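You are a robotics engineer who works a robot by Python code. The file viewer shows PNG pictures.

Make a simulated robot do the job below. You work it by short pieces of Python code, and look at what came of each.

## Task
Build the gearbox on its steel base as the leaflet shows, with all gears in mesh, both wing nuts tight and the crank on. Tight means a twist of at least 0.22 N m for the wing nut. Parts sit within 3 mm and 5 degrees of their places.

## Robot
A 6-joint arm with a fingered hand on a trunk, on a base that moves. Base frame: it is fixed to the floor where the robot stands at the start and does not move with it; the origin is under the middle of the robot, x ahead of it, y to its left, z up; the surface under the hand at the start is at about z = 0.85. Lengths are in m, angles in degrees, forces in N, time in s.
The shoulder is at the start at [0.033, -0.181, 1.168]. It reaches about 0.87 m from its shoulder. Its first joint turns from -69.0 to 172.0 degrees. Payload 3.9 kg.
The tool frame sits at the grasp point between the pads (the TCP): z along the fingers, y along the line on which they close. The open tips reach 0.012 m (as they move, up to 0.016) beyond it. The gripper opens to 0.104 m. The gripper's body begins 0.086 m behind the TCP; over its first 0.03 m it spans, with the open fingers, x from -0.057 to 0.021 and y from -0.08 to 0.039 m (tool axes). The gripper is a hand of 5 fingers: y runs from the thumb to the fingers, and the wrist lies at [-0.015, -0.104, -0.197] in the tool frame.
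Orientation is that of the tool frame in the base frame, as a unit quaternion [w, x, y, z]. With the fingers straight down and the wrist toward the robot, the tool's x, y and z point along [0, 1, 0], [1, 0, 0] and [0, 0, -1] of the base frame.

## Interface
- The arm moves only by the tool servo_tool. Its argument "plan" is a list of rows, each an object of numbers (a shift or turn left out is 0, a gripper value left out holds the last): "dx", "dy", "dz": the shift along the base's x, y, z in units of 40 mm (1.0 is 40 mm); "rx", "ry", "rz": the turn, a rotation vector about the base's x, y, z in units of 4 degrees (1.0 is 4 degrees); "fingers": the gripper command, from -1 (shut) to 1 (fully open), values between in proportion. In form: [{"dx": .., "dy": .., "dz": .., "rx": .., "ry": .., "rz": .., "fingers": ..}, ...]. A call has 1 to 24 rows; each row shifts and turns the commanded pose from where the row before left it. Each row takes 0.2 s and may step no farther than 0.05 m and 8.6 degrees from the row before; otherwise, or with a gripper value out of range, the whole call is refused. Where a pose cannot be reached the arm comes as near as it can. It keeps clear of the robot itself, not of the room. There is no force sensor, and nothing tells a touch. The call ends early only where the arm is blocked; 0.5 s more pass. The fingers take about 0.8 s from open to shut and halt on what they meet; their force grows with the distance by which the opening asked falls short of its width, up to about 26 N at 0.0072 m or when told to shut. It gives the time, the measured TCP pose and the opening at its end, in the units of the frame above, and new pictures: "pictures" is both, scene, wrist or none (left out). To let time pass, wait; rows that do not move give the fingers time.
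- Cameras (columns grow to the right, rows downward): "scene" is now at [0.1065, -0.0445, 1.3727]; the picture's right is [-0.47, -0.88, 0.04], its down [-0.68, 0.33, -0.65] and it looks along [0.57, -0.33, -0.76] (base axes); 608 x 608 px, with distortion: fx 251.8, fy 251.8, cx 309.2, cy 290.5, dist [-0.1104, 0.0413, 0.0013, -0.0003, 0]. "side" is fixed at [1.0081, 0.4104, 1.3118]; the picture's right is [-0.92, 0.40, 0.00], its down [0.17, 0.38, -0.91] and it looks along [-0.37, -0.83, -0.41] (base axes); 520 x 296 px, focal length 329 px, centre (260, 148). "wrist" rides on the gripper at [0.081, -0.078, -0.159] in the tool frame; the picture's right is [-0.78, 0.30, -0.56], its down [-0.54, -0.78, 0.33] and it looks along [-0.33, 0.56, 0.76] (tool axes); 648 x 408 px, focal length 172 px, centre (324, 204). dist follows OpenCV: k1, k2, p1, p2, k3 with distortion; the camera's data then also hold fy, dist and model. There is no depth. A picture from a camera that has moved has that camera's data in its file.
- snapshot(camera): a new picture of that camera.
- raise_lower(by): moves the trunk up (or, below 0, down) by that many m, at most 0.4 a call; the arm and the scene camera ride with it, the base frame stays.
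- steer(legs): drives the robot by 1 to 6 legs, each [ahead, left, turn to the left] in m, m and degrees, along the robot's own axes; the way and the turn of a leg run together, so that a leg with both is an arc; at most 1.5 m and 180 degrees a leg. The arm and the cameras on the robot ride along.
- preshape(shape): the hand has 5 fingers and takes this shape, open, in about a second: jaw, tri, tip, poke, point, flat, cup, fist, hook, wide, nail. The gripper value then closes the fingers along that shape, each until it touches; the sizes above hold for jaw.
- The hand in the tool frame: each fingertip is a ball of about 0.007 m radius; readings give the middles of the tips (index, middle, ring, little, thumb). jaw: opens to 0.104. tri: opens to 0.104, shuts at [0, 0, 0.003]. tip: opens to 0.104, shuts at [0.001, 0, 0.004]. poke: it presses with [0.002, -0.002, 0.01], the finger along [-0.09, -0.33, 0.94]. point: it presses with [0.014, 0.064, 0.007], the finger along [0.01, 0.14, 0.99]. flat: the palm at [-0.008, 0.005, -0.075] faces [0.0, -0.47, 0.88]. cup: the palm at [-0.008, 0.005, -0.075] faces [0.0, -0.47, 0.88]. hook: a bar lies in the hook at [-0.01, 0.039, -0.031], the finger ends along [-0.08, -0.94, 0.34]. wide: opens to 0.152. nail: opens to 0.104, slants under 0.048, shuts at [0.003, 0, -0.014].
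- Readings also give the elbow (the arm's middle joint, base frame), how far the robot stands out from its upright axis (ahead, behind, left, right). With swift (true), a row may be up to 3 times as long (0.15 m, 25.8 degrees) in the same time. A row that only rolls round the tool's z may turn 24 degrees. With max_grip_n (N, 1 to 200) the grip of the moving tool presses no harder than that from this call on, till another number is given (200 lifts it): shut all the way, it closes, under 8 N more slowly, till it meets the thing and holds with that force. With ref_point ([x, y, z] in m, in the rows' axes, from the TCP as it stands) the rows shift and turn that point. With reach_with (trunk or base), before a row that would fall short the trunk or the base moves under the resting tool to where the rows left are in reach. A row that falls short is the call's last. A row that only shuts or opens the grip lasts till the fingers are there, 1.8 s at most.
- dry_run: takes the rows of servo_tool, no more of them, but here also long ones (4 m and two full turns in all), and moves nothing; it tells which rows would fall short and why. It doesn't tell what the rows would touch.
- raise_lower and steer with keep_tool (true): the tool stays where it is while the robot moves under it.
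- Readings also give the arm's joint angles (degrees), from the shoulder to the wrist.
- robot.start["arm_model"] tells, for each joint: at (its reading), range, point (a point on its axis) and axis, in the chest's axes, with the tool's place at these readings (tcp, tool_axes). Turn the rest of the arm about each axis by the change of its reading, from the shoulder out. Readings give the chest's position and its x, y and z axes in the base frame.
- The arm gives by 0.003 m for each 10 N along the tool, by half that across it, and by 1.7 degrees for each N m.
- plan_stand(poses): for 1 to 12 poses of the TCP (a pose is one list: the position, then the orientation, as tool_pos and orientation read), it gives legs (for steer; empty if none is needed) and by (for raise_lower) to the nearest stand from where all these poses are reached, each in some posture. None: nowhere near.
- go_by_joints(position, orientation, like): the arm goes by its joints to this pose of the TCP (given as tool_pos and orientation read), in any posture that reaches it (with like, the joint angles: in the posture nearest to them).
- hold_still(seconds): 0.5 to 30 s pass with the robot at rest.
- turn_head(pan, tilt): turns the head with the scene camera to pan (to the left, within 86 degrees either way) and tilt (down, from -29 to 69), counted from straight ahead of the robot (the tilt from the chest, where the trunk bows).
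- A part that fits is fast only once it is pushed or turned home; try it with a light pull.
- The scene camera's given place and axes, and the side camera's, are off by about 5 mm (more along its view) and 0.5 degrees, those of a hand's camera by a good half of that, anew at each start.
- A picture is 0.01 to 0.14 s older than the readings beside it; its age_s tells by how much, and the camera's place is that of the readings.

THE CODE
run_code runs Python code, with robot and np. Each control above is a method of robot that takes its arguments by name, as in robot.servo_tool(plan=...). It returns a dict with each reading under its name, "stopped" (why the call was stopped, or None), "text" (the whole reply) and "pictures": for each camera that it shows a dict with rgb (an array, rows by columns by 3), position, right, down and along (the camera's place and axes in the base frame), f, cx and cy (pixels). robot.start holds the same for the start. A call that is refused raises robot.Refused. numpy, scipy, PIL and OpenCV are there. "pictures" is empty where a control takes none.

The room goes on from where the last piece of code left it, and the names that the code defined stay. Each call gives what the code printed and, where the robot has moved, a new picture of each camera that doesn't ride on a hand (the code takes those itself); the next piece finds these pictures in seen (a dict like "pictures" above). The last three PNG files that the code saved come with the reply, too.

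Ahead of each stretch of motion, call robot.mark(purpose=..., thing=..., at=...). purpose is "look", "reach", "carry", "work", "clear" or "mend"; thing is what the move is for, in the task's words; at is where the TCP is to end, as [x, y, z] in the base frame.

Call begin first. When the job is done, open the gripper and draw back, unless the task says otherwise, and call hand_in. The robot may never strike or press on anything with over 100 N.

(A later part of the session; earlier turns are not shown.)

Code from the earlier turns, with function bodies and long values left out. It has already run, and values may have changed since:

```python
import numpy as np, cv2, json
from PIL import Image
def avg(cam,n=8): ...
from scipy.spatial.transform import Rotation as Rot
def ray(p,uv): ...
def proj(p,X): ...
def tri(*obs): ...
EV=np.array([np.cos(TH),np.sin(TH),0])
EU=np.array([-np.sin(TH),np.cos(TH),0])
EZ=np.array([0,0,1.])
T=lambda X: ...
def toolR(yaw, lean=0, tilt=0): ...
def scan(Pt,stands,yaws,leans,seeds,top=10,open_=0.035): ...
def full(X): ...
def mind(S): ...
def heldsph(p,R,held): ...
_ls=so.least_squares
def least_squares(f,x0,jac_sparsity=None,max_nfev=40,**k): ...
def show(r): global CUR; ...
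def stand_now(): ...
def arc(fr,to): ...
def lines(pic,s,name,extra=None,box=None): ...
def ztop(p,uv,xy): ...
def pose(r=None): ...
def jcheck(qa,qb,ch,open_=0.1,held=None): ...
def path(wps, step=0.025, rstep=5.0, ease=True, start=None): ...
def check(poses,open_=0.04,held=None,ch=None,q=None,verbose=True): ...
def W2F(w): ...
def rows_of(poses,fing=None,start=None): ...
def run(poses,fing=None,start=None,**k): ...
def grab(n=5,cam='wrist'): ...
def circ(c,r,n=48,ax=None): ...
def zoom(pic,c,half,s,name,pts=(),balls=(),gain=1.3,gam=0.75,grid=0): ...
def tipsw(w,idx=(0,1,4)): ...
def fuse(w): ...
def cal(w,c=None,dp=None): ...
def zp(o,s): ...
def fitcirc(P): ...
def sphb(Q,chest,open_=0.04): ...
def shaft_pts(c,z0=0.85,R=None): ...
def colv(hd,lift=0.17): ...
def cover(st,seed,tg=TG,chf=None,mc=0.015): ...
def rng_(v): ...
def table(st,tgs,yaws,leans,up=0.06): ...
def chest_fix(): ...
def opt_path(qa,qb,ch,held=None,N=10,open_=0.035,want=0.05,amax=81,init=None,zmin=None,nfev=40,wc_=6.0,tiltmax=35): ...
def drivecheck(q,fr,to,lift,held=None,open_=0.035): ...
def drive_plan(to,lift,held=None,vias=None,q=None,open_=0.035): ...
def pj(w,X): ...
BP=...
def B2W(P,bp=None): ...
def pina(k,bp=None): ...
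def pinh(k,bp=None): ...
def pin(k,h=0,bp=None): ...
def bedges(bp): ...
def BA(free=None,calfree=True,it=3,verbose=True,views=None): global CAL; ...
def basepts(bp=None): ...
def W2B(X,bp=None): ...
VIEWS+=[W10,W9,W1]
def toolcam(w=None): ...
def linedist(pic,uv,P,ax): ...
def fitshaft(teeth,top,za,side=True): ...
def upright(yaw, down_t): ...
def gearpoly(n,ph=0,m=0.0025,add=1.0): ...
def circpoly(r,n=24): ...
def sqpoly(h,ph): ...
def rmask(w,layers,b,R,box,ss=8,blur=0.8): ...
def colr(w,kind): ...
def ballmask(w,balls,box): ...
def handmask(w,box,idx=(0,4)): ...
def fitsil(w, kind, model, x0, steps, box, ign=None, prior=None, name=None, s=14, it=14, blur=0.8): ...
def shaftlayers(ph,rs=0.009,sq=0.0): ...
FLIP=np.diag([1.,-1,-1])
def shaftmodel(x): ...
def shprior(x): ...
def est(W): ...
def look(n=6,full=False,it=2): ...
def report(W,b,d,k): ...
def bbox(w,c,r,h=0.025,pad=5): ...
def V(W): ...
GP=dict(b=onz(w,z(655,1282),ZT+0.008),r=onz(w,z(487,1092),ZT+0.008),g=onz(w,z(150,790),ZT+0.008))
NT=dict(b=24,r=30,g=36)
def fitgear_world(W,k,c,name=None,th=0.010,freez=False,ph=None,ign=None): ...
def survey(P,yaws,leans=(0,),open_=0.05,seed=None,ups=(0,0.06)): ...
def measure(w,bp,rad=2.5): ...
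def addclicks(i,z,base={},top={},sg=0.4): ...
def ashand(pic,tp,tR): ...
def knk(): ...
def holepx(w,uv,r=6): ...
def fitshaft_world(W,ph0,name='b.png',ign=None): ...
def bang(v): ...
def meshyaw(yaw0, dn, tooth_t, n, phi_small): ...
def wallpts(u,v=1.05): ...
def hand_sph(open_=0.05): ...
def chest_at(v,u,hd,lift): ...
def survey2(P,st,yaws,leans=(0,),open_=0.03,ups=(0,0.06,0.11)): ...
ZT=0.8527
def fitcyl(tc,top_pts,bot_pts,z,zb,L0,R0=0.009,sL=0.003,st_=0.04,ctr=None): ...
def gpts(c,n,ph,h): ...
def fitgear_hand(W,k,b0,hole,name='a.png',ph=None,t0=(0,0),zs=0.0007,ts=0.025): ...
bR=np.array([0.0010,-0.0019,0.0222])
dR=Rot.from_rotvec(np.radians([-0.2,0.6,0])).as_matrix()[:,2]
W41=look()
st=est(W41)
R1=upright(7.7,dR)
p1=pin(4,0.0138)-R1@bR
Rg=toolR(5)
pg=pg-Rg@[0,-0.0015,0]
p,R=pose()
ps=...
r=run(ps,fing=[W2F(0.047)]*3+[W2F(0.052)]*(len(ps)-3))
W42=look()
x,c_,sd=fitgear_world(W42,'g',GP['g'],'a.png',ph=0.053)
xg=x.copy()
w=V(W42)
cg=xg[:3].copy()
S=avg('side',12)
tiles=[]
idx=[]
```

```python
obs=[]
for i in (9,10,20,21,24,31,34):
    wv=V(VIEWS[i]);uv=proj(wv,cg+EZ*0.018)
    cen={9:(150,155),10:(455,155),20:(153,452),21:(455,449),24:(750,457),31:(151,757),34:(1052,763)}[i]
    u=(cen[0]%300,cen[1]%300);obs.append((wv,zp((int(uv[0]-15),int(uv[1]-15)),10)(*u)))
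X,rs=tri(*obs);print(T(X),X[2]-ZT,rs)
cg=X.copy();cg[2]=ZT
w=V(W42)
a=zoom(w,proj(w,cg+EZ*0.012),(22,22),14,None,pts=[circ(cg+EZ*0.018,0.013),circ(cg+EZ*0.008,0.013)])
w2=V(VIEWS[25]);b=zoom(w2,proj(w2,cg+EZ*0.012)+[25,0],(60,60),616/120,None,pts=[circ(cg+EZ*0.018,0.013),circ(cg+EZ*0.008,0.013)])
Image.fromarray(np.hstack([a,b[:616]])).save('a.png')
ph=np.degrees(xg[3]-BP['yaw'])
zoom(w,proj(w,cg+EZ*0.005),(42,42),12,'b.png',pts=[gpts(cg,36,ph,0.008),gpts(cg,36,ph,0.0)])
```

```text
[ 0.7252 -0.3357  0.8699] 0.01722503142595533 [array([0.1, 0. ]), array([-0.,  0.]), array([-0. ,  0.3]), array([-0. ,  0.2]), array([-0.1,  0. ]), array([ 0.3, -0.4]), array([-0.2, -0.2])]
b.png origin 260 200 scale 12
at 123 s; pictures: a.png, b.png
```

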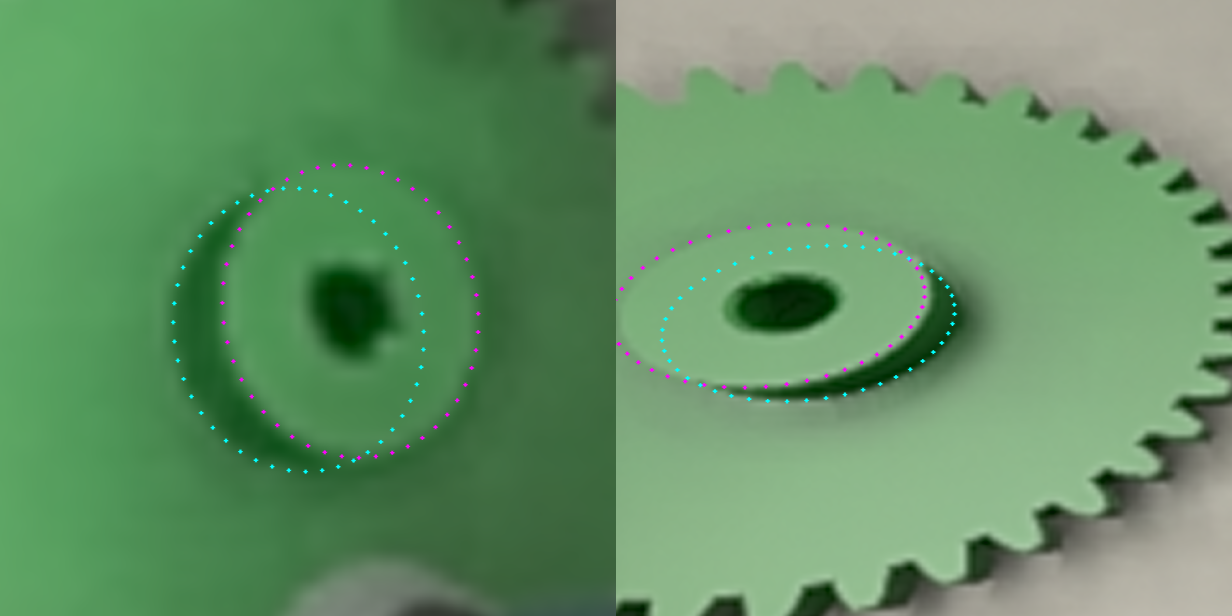

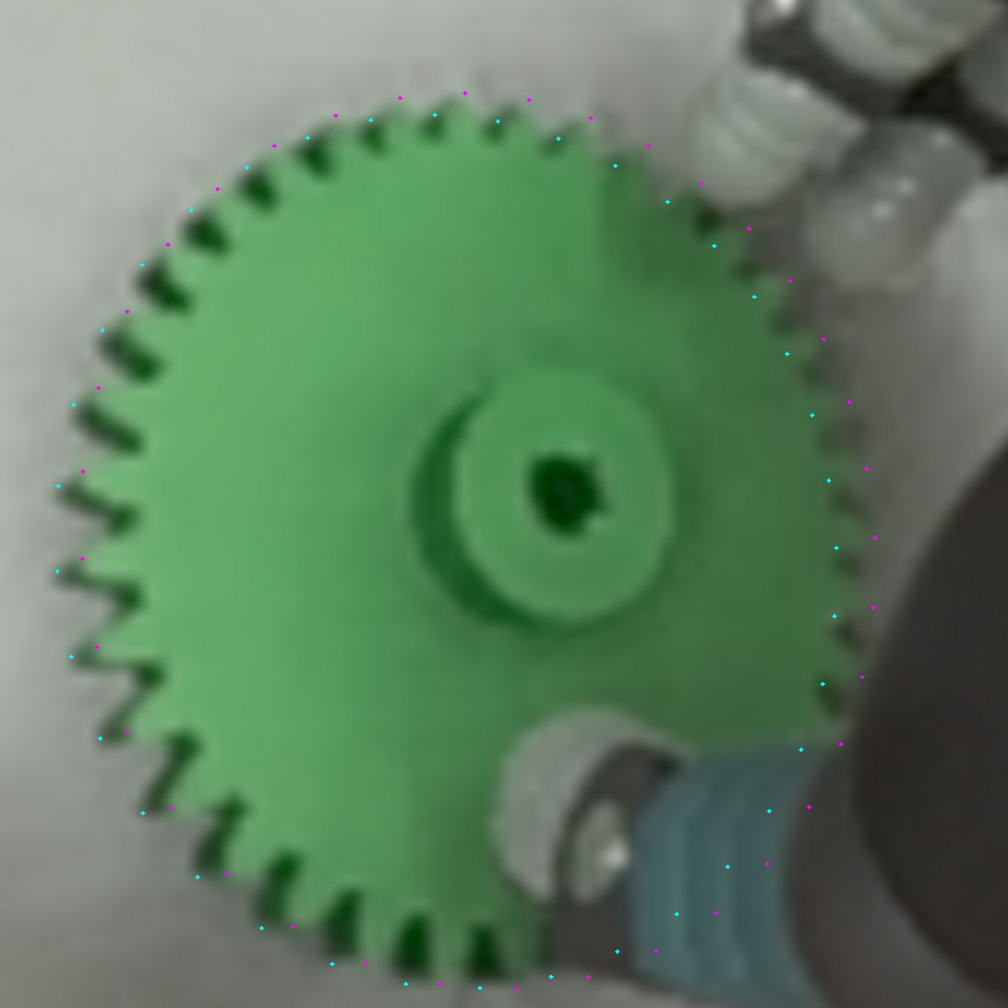

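```python
st=est(W42);Rg=toolR(5)
pg=cg+EZ*0.0197-Rg@[0,0.0008,0]
ps=[(pg+EZ*h,Rg) for h in (0.018,0.009,0.003,0.0)]
r=run(ps,fing=W2F(0.044),start=st)
W43=look();p,R=est(W43);print('tcp over table',p[2]-ZT,'hub in tool',R.T@(cg-p),(W43['dp']*1000).round(1))
w=V(W43);zoom(w,proj(w,cg+EZ*0.012),(50,45),10,'a.png',pts=[circ(cg+EZ*0.0175,0.013),circ(cg+EZ*0.008,0.013)])
```

```text
t 124.2 stop None T [ 0.7243 -0.3336  0.8729] yaw 4.7 z [-0.0021  0.0039 -1.    ] w 0.0443 q [12.1, 4.1, 0.0, 99.2, -9.6, -76.3, 22.0]
  stand [ 0.15   -0.2996] 27.2 chest [0.0371, -0.3379, 1.2955] trunk [-0.398, 0.059] tips [[0.0091, 0.0293, 0.003], [-0.0096, 0.0293, 0.0041], [-0.0247, -0.007, -0.0556], [-0.0359, -0.0078, -0.0607], [0.0, -0.0297, 0.003]]
  err mm [-0.1  2.1  0.5] deg [ 0.23  0.12 -0.25]
tcp over table 0.020150402383448784 hub in tool [-0.0019  0.0006  0.0201] [-0.2 -0.3  0.  -0.1 -0.7 -0.6]
a.png origin 268 193 scale 10
at 124 s; pictures: scene, side, a.png
```

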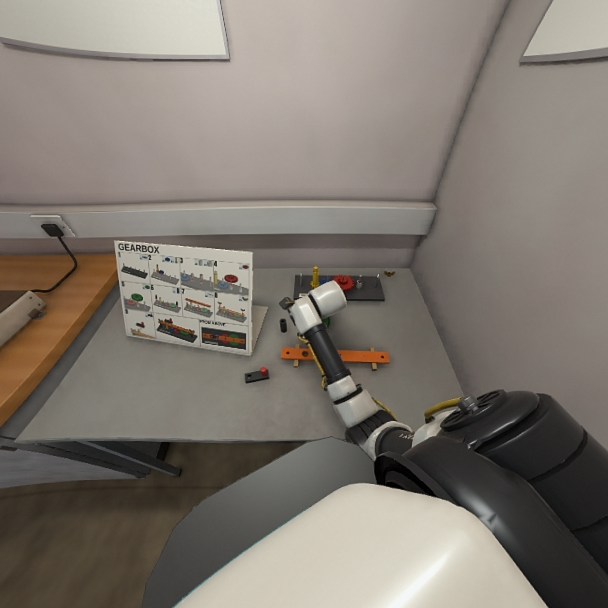

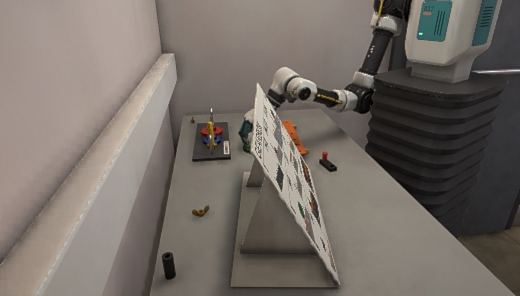

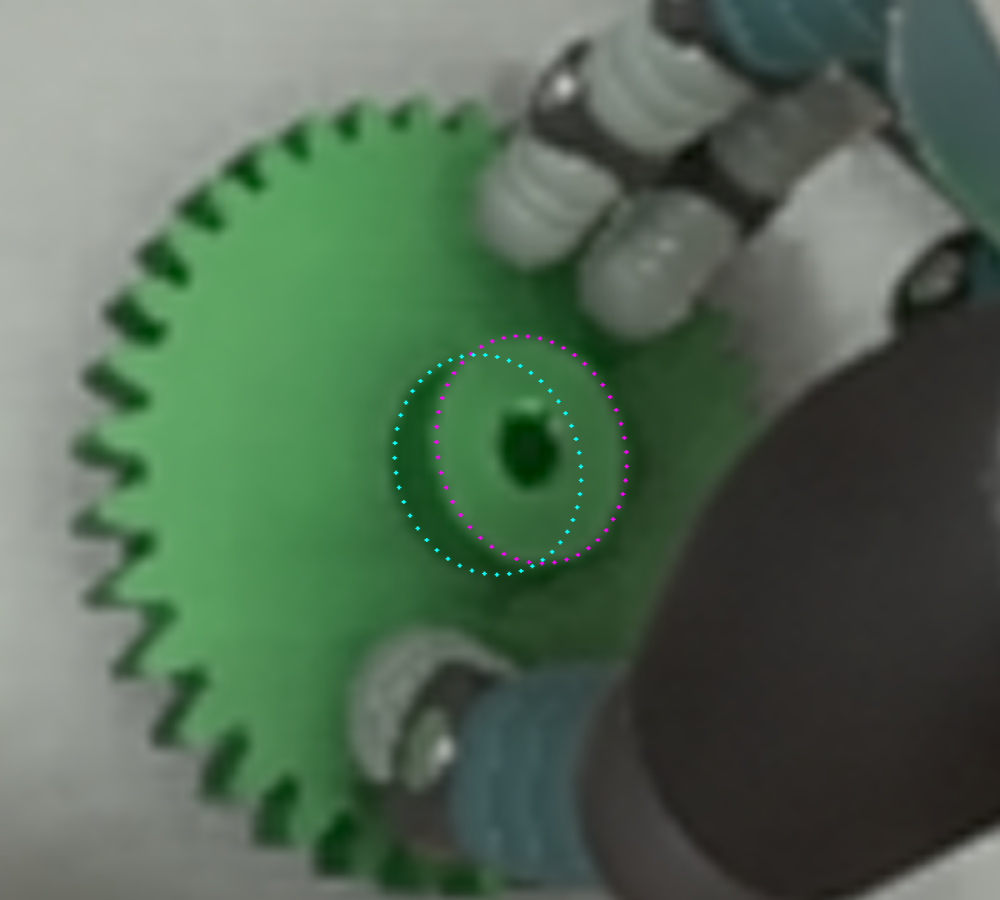

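```python
st=est(W43)
pg=cg+EZ*0.0197-Rg@[0,0.0008,0]
r=run([(pg,Rg),(pg,Rg)],fing=[W2F(0.036),-1],start=st,max_grip_n=12)
W44=look();p,R=est(W44);print('tcp over table',p[2]-ZT,'hub in tool',R.T@(cg-p),(W44['dp']*1000).round(1))
w=V(W44);zoom(w,proj(w,cg+EZ*0.012),(50,45),10,'a.png',pts=[circ(cg+EZ*0.0175,0.013),circ(cg+EZ*0.008,0.013)])
```

```text
t 125.9 stop None T [ 0.7249 -0.3349  0.8725] yaw 5.2 z [-0.0044  0.0006 -1.    ] w 0.0191 q [11.9, 4.6, 0.0, 99.5, -8.8, -76.3, 21.6]
  stand [ 0.15   -0.2996] 27.2 chest [0.0371, -0.3379, 1.2954] trunk [-0.398, 0.059] tips [[0.0091, 0.0141, 0.0039], [-0.0089, 0.015, 0.0046], [-0.0252, -0.0061, -0.0574], [-0.0353, -0.0083, -0.0647], [0.0001, -0.0182, 0.0028]]
  err mm [0.4 0.8 0.1] deg [0.04 0.25 0.16]
tcp over table 0.019368210650415163 hub in tool [-0.0005  0.0004  0.0194] [-0.4  0.1 -0.3 -0.1 -0.7 -0.2]
a.png origin 267 192 scale 10
at 126 s; pictures: scene, side, a.png
```

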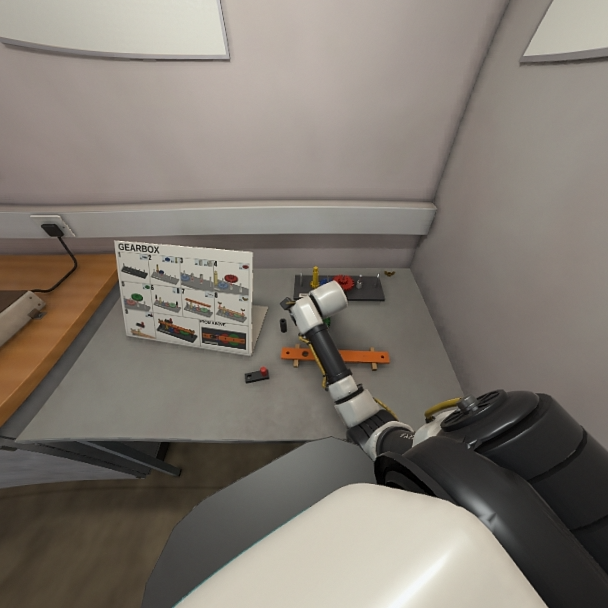

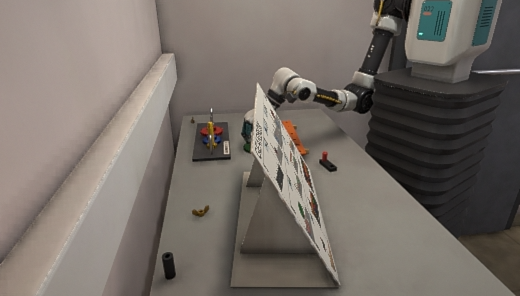

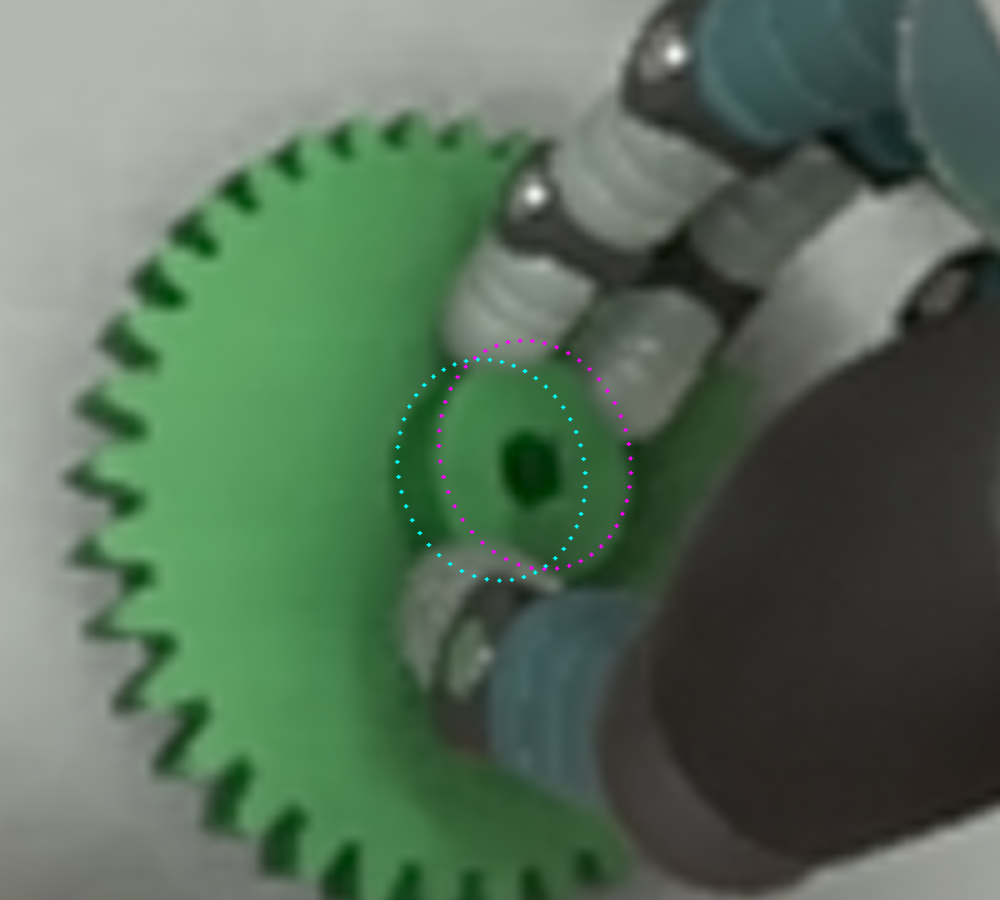

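```python
def fitgear_hand2(W,k,b0,hole,name='a.png',ph=None,t0=(0,0),zs=0.0007,ts=0.025,th=0.0078,hh=0.0175):
    tc=toolcam(W);u=pj(tc,np.vstack([circ(b0,NT[k]*0.00125+0.004),circ(np.array(b0)-[0,0,0.01],NT[k]*0.00125+0.004)]))
    bx=(int(u[:,0].min())-5,int(u[:,1].min())-5,int(u[:,0].max())+5,int(u[:,1].max())+5)
    ig=handmask(tc,bx,(0,1,4))
    RR=lambda x:Rot.from_rotvec([x[3],x[4],0]).as_matrix()@FLIP
    def model(x): return [(gearpoly(NT[k],x[5],add=x[6]),0,th)],x[:3],RR(x)
    def pr(x):
        r=[(x[2]-b0[2])/zs*2,x[3]/ts*2,x[4]/ts*2,(x[6]-0.8)/0.1]
        if hole is not None:r+=list((pj(tc,x[:3]+RR(x)[:,2]*hh)[0]-hole)/0.1)
        return np.array(r)
    st=[2e-4]*3+[0.008,0.008,0.005,0.05]
    cs=[fitsil(tc,k,model,[*b0,*t0,p,0.8],st,bx,ig,pr,it=5) for p in (np.arange(3)*2*np.pi/NT[k]/3 if ph is None else [ph])]
    x=min(cs,key=lambda a:a[1])[0]
    x,c,sd=fitsil(tc,k,model,x,st,bx,ig,pr,name=name,s=9);print('hand fit',x,'tilt',np.degrees(x[3:5]).round(1),round(c))
    return x,RR(x)
hole=holepx(W44,zp((267,192),10)(530,468),5);print(hole)
xh,Rh=fitgear_hand2(W44,'g',np.array([0,-0.001,0.0194]),hole)
XH44=xh.copy()
# red pinion phase from W41
w=V(W41)
tl=[]
for ph in (-2.8,):
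    zoom(w,proj(w,pin(4,0.034)),(25,25),20,'b.png',pts=[gpts(pin(4),12,ph,0.036)],gain=1.6)
```

```text
[319.6414 238.553 ]
hand fit [-0.0002 -0.002   0.0204  0.0144  0.0381  0.0872  0.5929] tilt [0.8 2.2] 652
b.png origin 292 214 scale 20
at 126 s; pictures: a.png, b.png
```

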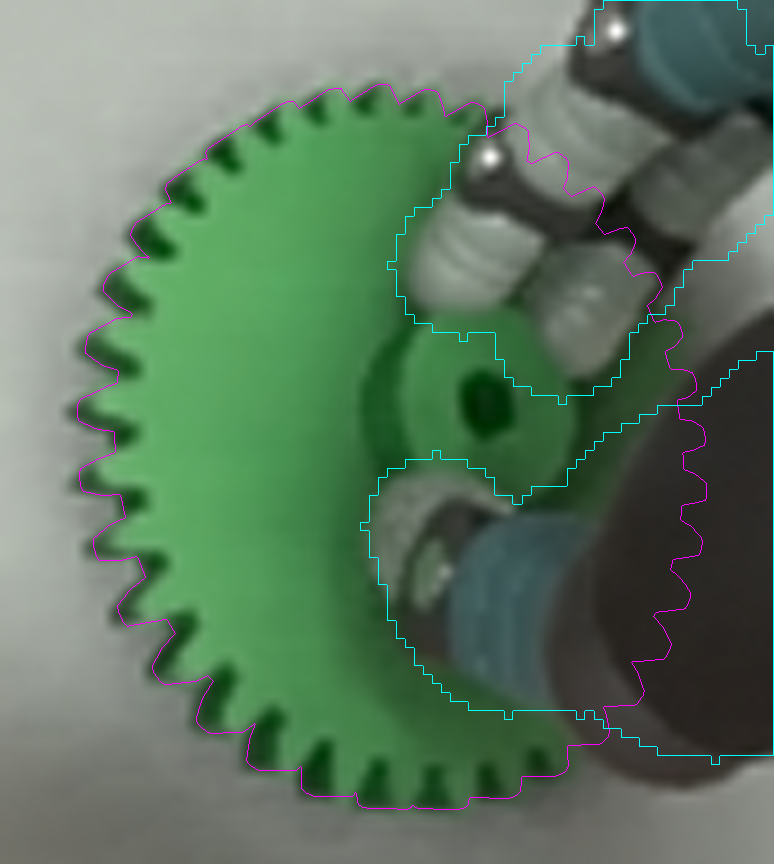

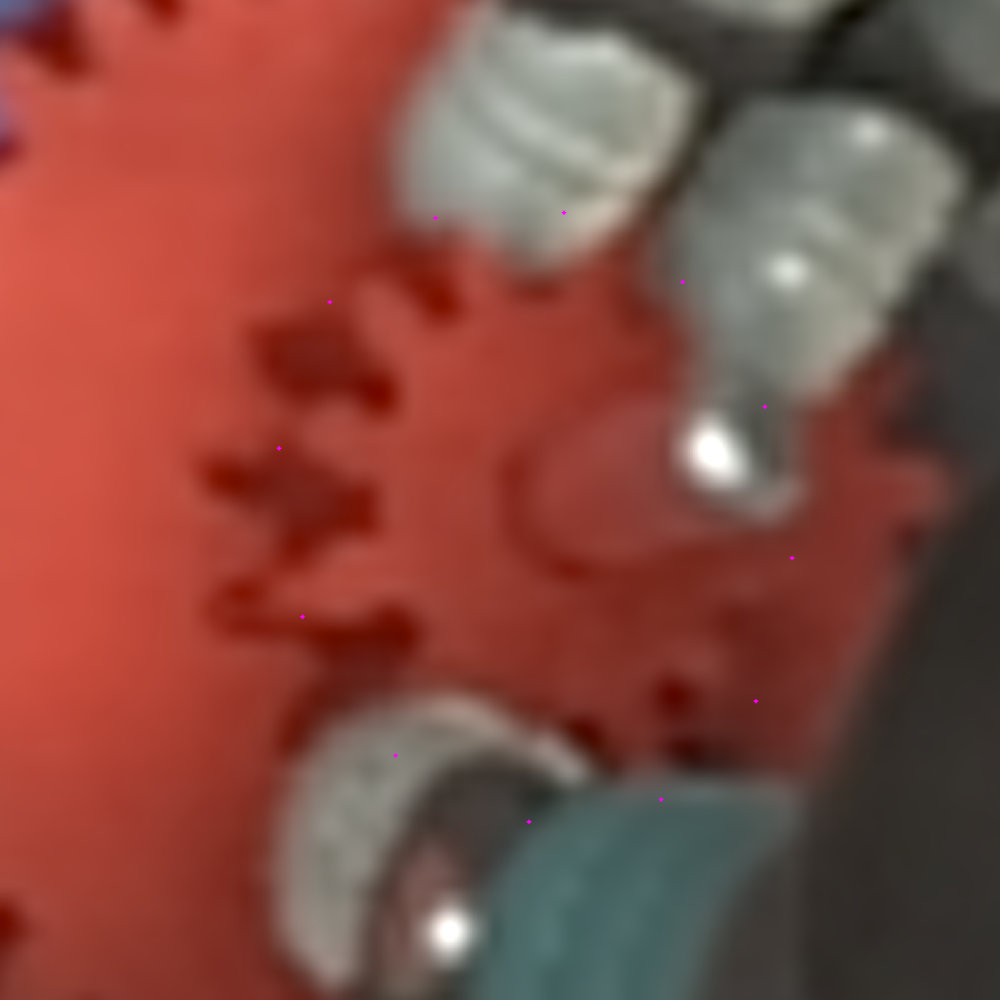

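```python
st=est(W44);p,R=st
bG=np.array([-0.0002,-0.0015,0.0196]);dG=R.T@-EZ
R1=upright(6,dG);pe=pin(5,0.068)-R1@bG
robot.mark(purpose='carry',thing='green gear',at=[float(x) for x in pin(5,0.027)-R1@bG])
ps=path([(p+EZ*0.012,R),(p+EZ*0.055+EV*0.012-EU*0.02,R),(pe+EZ*0.012-EV*0.04+EU*0.03,R1),(pe,R1)],step=[0.008,0.022,0.032,0.02],start=st)
check(ps,0.02)
r=run(ps,start=st)
W45=look()
hole=holepx(W45,hole,5);print(hole)
xh,Rh=fitgear_hand2(W45,'g',bG,hole,ph=XH44[5])
w=V(W45)
zoom(w,proj(w,pin(4,0.034)),(40,35),14,'b.png',pts=[gpts(pin(4),12,-2.8,0.036),gpts(pin(4),30,3.4,0.024),[pin(4,0.0548),pin(3,0.0548)]],gain=1.6)
```

```text
rows 14 ikerr 0.0000 jm 28 maxdq 5 alpha 5..34 elb min 77 |j6| min 72 {'leaf': 0.088, 'duct': 0.087} end [ 30.  34.   0.  77.  22. -72.  13.]
t 129.4 stop None T [ 0.8723 -0.4977  0.9516] yaw 5.8 z [ 0.0005 -0.0028 -1.    ] w 0.0187 q [29.8, 33.5, 0.0, 77.7, 21.5, -72.8, 13.7]
  stand [ 0.15   -0.2996] 27.2 chest [0.0391, -0.3387, 1.2947] trunk [-0.398, 0.059] tips [[0.008, 0.0144, 0.0046], [-0.0089, 0.015, 0.0046], [-0.0255, -0.0042, -0.0653], [-0.037, -0.006, -0.0699], [0.0001, -0.0182, 0.0028]]
  err mm [ 0.2 -1.2  1. ] deg [-0.25 -0.2  -0.19]
[319.746  238.2977]
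hand fit [-0.0004 -0.0018  0.0204  0.0062  0.0429  0.0921  0.6533] tilt [0.4 2.5] 756
b.png origin 222 183 scale 14
at 129 s; pictures: scene, side, a.png, b.png
```

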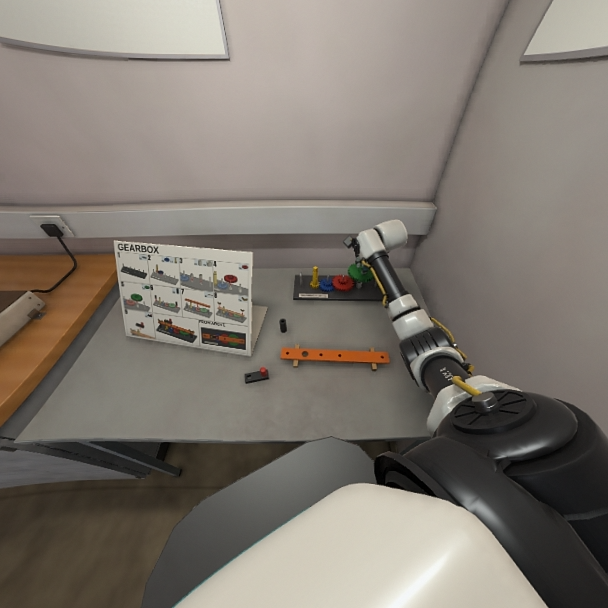

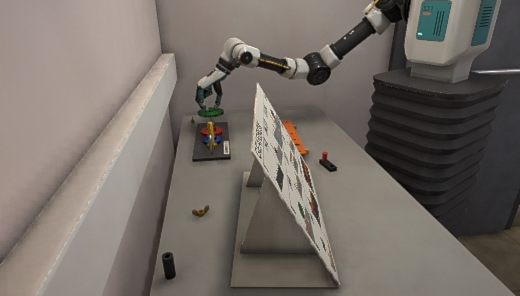

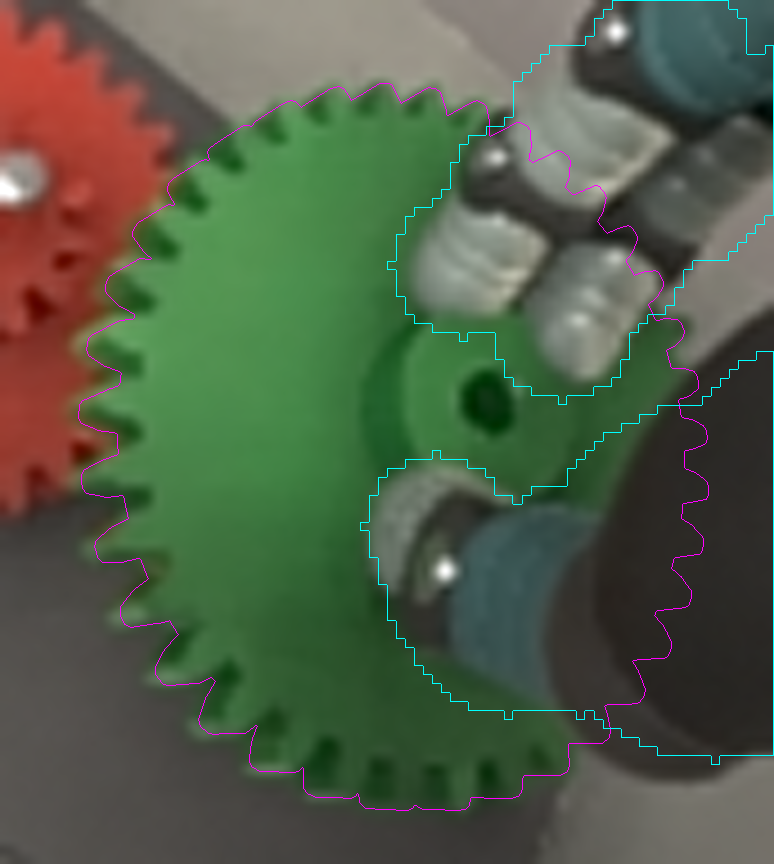

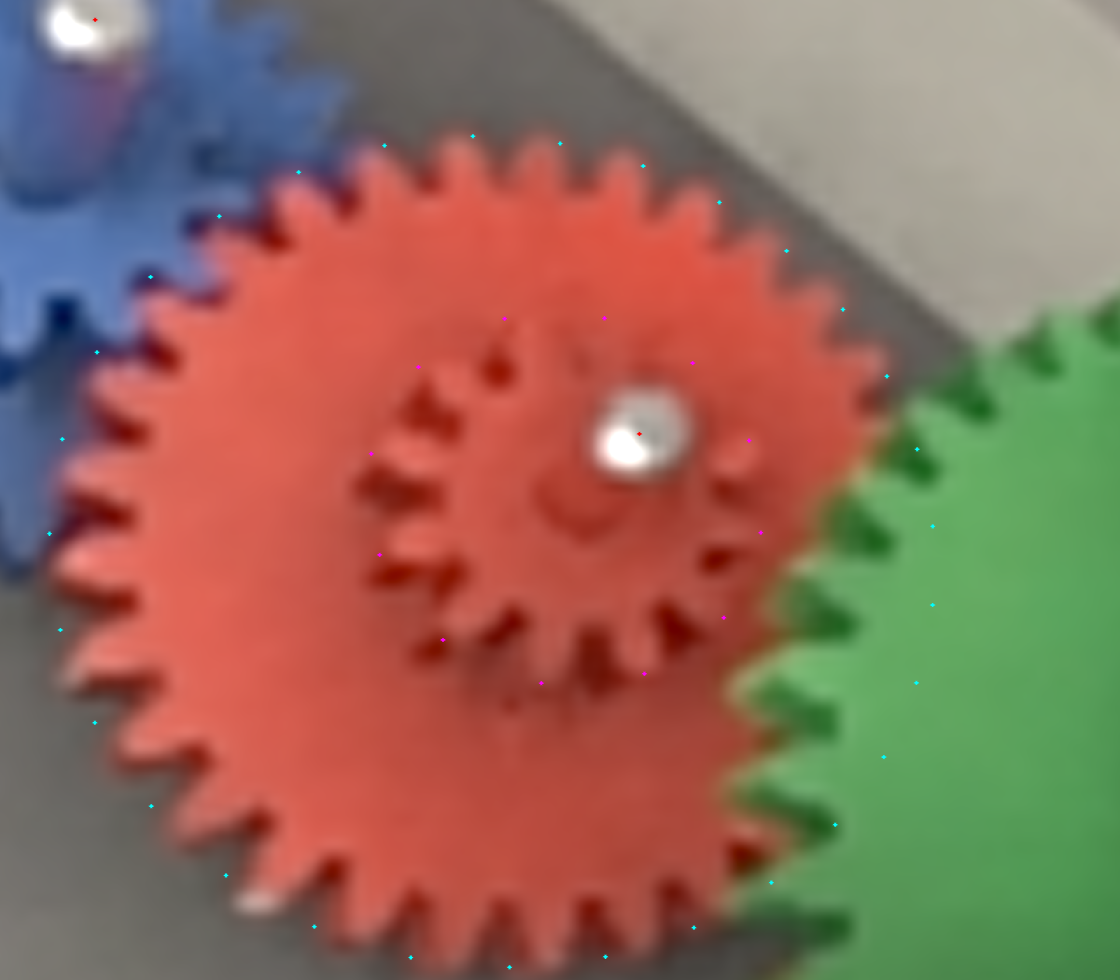

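```python
w=V(W45);z=zp((222,183),14)
tips_px=[(388,445),(393,538),(450,627),(552,674),(645,667),(752,443),(435,363),(520,322)]
def res(x):
    c=pin(4,0)+EV*x[3]+EU*x[4];P=c+EZ*x[1]+np.c_[np.cos(BP['yaw']+np.radians(x[0]+30*np.arange(12))),np.sin(BP['yaw']+np.radians(x[0]+30*np.arange(12))),np.zeros(12)]*x[2]
    u=proj(w,P);r=[]
    for t in tips_px:
        q=np.array(z(*t));r+=list((u[np.linalg.norm(u-q,axis=1).argmin()]-q)/0.3)
    return np.r_[r,x[3]/0.0004,x[4]/0.0004]
s=_ls(res,[-2.8,0.036,0.017,0,0],x_scale=[1,1e-3,1e-3,1e-3,1e-3]);print(s.x,s.cost,np.sqrt(np.diag(np.linalg.inv(s.jac.T@s.jac))))
phR=s.x[0]
def ig(w,bx):
    im=w['f32'][bx[1]:bx[3],bx[0]:bx[2]];g=(im[...,1]>im[...,0]*1.0+5)&(im[...,1]>im[...,2]+8)
    return cv2.dilate(g.astype(np.uint8),np.ones((5,5),np.uint8))>0
x,c_,sd=fitgear_world(W45,'r',pin(4,0.0145),'a.png',th=0.008,freez=True,ign=ig)
print('red',(W2B(x[:3])-[pina(4),0,0])*1000,np.degrees(x[3]-BP['yaw'])%12,x[4],sd)
bG=np.array([-0.0003,-0.0014,0.0197]);
tooth_t=Rh@[np.cos(xh[5]),np.sin(xh[5]),0]
print(meshyaw(6,dG,tooth_t,36,phR));o=report(W45,bG,dG,5)
```

```text
[-4.3858  0.038   0.0167 -0.     -0.0003] 2.91273346580001 [0.4783 0.001  0.0002 0.0004 0.0001]
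red [ 0.746   0.2653 13.7426] 7.073983678999085 0.01428278104243981 [0.0001 0.0001 0.0004 0.0016 0.0003]
9.63573469826622
part bottom rel. pin 5 [ 0.5  0.5 68.9] tilt [0.2 0.2] dp [ 0.   0.2  0.1  1.2 -0.3  0.6]
at 129 s; pictures: a.png
```

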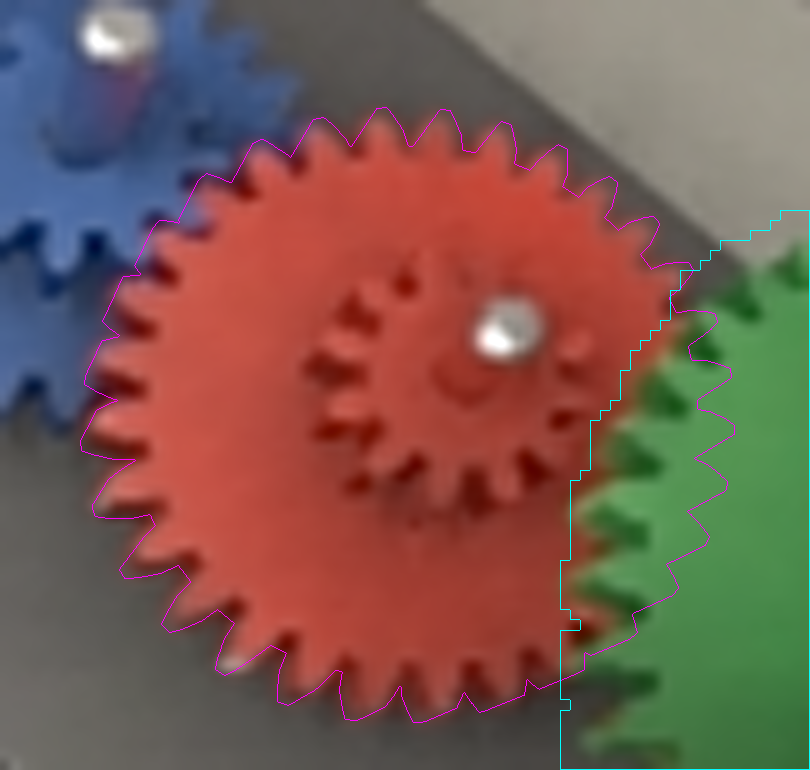

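```python
tiles=[]
for i in range(17,len(VIEWS)):
    wv=V(VIEWS[i]);uv=proj(wv,pin(5,0.02));print(i,uv.round(0),T(wv['position']).round(3),T(wv['tp']).round(3))
for i in (24,25,26,27,28,29):
    wv=V(VIEWS[i]);uv=proj(wv,(pin(4,0.02)+pin(5,0.02))/2)
    z=zoom(wv,uv,(30,25),8,None,pts=[np.vstack([circ(pin(4,0.014),0.008,16),circ(pin(5,0.026),0.008,16)]),np.vstack([circ(pin(4,0.002),0.008,16),circ(pin(5,0.002),0.008,16)])],gain=1.6);cv2.putText(z,str(i),(5,20),0,0.7,(255,255,0),2);tiles.append(z)
Image.fromarray(np.vstack([np.hstack(tiles[i:i+3]) for i in range(0,len(tiles),3)])).save('a.png')
```

```text
17 [332. 254.] [ 0.818 -0.335  1.106] [ 0.873 -0.436  0.945]
18 [344. 251.] [ 0.816 -0.336  1.076] [ 0.871 -0.436  0.914]
19 [362. 247.] [ 0.815 -0.337  1.04 ] [ 0.871 -0.437  0.878]
20 [348. 336.] [ 0.763 -0.273  1.152] [ 0.871 -0.314  0.991]
21 [348. 335.] [ 0.763 -0.277  1.153] [ 0.871 -0.317  0.991]
22 [418. 671.] [ 0.819 -0.164  1.057] [ 0.933 -0.175  0.895]
23 [459. 727.] [ 0.815 -0.167  1.033] [ 0.929 -0.177  0.871]
24 [293. 256.] [ 0.776 -0.408  1.157] [ 0.868 -0.477  0.996]
25 [293. 246.] [ 0.762 -0.447  1.107] [ 0.872 -0.497  0.95 ]
26 [306. 240.] [ 0.761 -0.448  1.067] [ 0.872 -0.499  0.911]
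27 [318. 236.] [ 0.76  -0.447  1.041] [ 0.871 -0.499  0.885]
28 [246. 124.] [ 0.713 -0.424  1.061] [ 0.715 -0.538  0.899]
29 [250. 108.] [ 0.713 -0.423  1.039] [ 0.713 -0.538  0.878]
30 [253. 105.] [ 0.711 -0.422  1.036] [ 0.711 -0.537  0.874]
31 [324. 270.] [ 0.782 -0.366  1.115] [ 0.873 -0.437  0.953]
32 [338. 269.] [ 0.787 -0.364  1.079] [ 0.875 -0.437  0.917]
33 [345. 269.] [ 0.784 -0.363  1.061] [ 0.875 -0.437  0.902]
34 [405. 221.] [ 0.64  -0.263  1.062] [ 0.726 -0.337  0.9  ]
35 [419. 217.] [ 0.639 -0.259  1.035] [ 0.724 -0.334  0.873]
36 [420. 218.] [ 0.639 -0.261  1.034] [ 0.725 -0.335  0.872]
37 [294. 247.] [ 0.785 -0.423  1.113] [ 0.873 -0.497  0.952]
at 129 s; pictures: a.png
```

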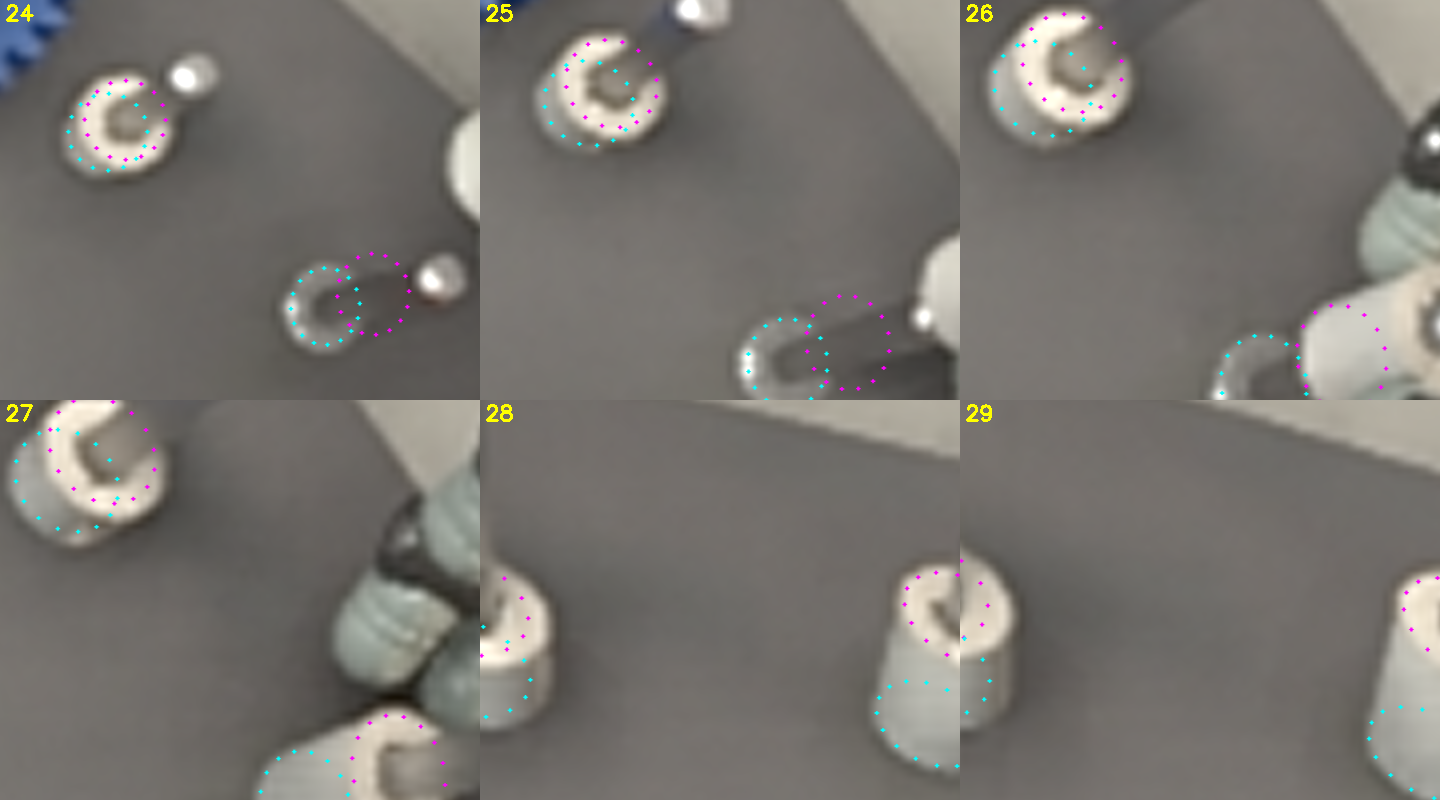

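```python
tiles=[]
for i in (28,29,30):
    wv=V(VIEWS[i]);row=[]
    for k,h in ((4,0.014),(5,0.026)):
        uv=proj(wv,pin(k,h/2+0.002))
        z=zoom(wv,uv,(14,17),14,None,pts=[circ(pin(k,h),0.009,24),circ(pin(k,0.002),0.009,24),[pin(k,hh) for hh in (h-0.004,h,h+0.004,0.0548)]],gain=1.2,gam=1);row.append(z)
    tiles.append(np.vstack(row))
Image.fromarray(np.hstack(tiles)).save('a.png')
```

```text
at 129 s; pictures: a.png
```

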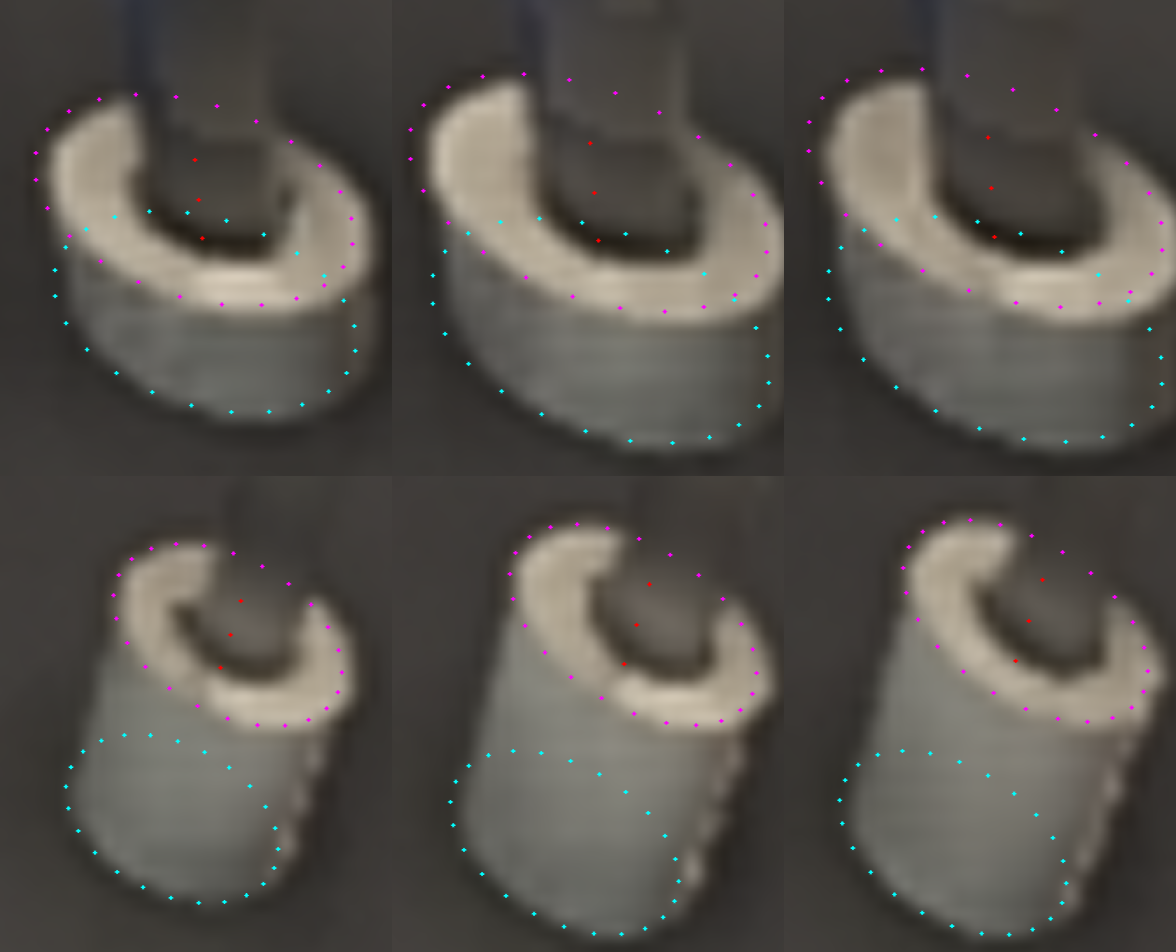

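```python
W45b=grab(16);W45b['dp']=W45['dp'];w=V(W45b)
row=[]
for k,hs in ((4,(0.034,0.036,0.038)),(3,(0.022,0.024,0.026))):
    uv=proj(w,pin(k,hs[1]+0.008))
    z=zoom(w,uv,(12,14),28,None,pts=[circ(pin(k,h),0.0043,16) for h in hs]+[circ(pin(k,0.0548),0.004,16)],gain=1.5,gam=1.0);z2=zoom(w,uv,(12,14),28,None,gain=1.5,gam=1.0);row.append(z);
Image.fromarray(np.hstack(row)).save('a.png')
w=V(W41);row=[]
for k,hs in ((4,(0.034,0.036,0.038)),(3,(0.022,0.024,0.026))):
    uv=proj(w,pin(k,hs[1]+0.008))
    z=zoom(w,uv,(16,14),22,None,pts=[circ(pin(k,h),0.0043,16) for h in hs]+[circ(pin(k,0.0548),0.004,16)],gain=1.5,gam=1.0);row.append(z);
Image.fromarray(np.hstack(row)).save('b.png')
```

```text
at 129 s; pictures: a.png, b.png
```

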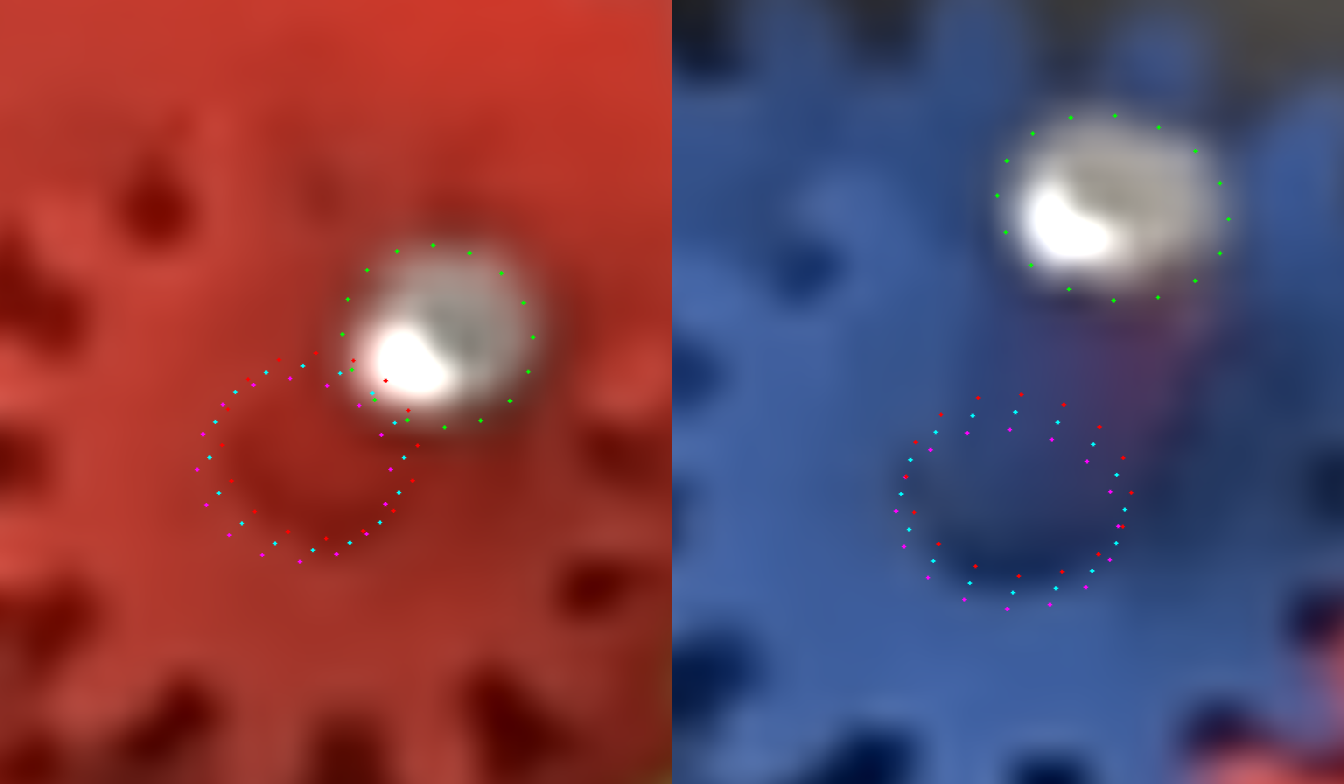

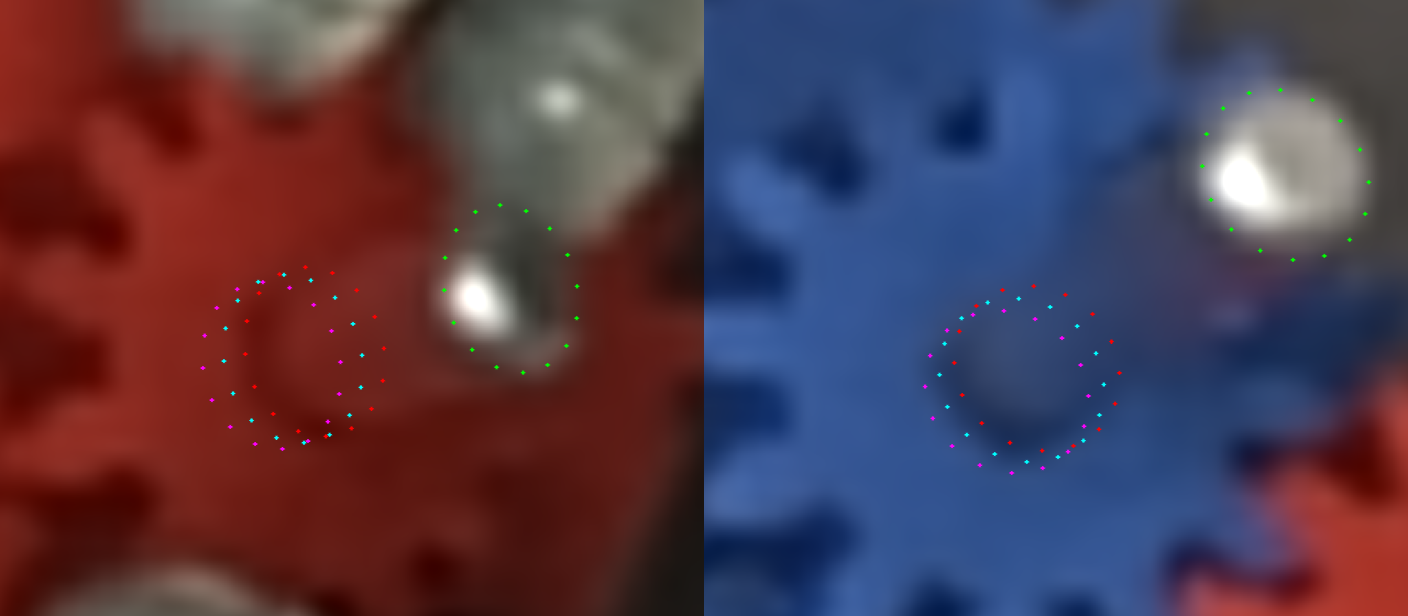

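```python
tc=toolcam(W45)
o_,v_=ray(tc,hole);ht=o_+v_*((0.0196-0.0174)-o_[2])/v_[2];print('hub top in tool',ht)
bG=ht+dG*0.0174;print(bG)
o=report(W45,bG,dG,5)
st=est(W45);R1=upright(9.6,dG)
ps=[(pin(5,h)-R1@bG,upright(y,dG)) for h,y in ((0.064,8),(0.060,9.6),(0.057,9.6),(0.054,9.6),(0.051,9.6),(0.047,9.6),(0.043,9.6),(0.0405,9.6))]
r=run(ps,start=st)
W46=look();hole2=holepx(W46,hole,5);print(hole2)
xh,Rh=fitgear_hand2(W46,'g',bG,None,ph=xh[5]);o=report(W46,bG,dG,5)
w=V(W46)
zoom(w,proj(w,pin(4,0.034)*0.5+0.5*pin(5,0.04)),(55,40),10,'b.png',pts=[gpts(pin(4),12,phR,0.0365),[pin(4,0.0548),pin(5,0.0548)]],gain=1.6)
```

```text
hub top in tool [-0.0006 -0.0016  0.0022]
[-0.0006 -0.0015  0.0196]
part bottom rel. pin 5 [ 0.9  0.5 69. ] tilt [0.2 0.2] dp [ 0.   0.2  0.1  1.2 -0.3  0.6]
t 131.8 stop None T [ 0.8713 -0.4969  0.9207] yaw 9.7 z [-0.0044  0.0005 -1.    ] w 0.0179 q [28.7, 33.1, 0.0, 74.4, 24.2, -68.3, 8.8]
  stand [ 0.15   -0.2996] 27.2 chest [0.0392, -0.3387, 1.2947] trunk [-0.398, 0.059] tips [[0.008, 0.0144, 0.0046], [-0.0089, 0.015, 0.0046], [-0.0255, -0.0042, -0.0653], [-0.037, -0.006, -0.0699], [0.0001, -0.0182, 0.0028]]
  err mm [-0.8 -0.9 -2.4] deg [-0.06  0.08  0.11]
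[320.786  238.2287]
hand fit [-0.0003 -0.0026  0.0203 -0.0287  0.0434  0.0858  0.5091] tilt [-1.6  2.5] 784
part bottom rel. pin 5 [ 0.7  0.1 40.1] tilt [ 0.1 -0.1] dp [ 0.5 -0.5  1.   1.3 -0.9  0.9]
b.png origin 237 185 scale 10
at 132 s; pictures: scene, side, a.png, b.png
```

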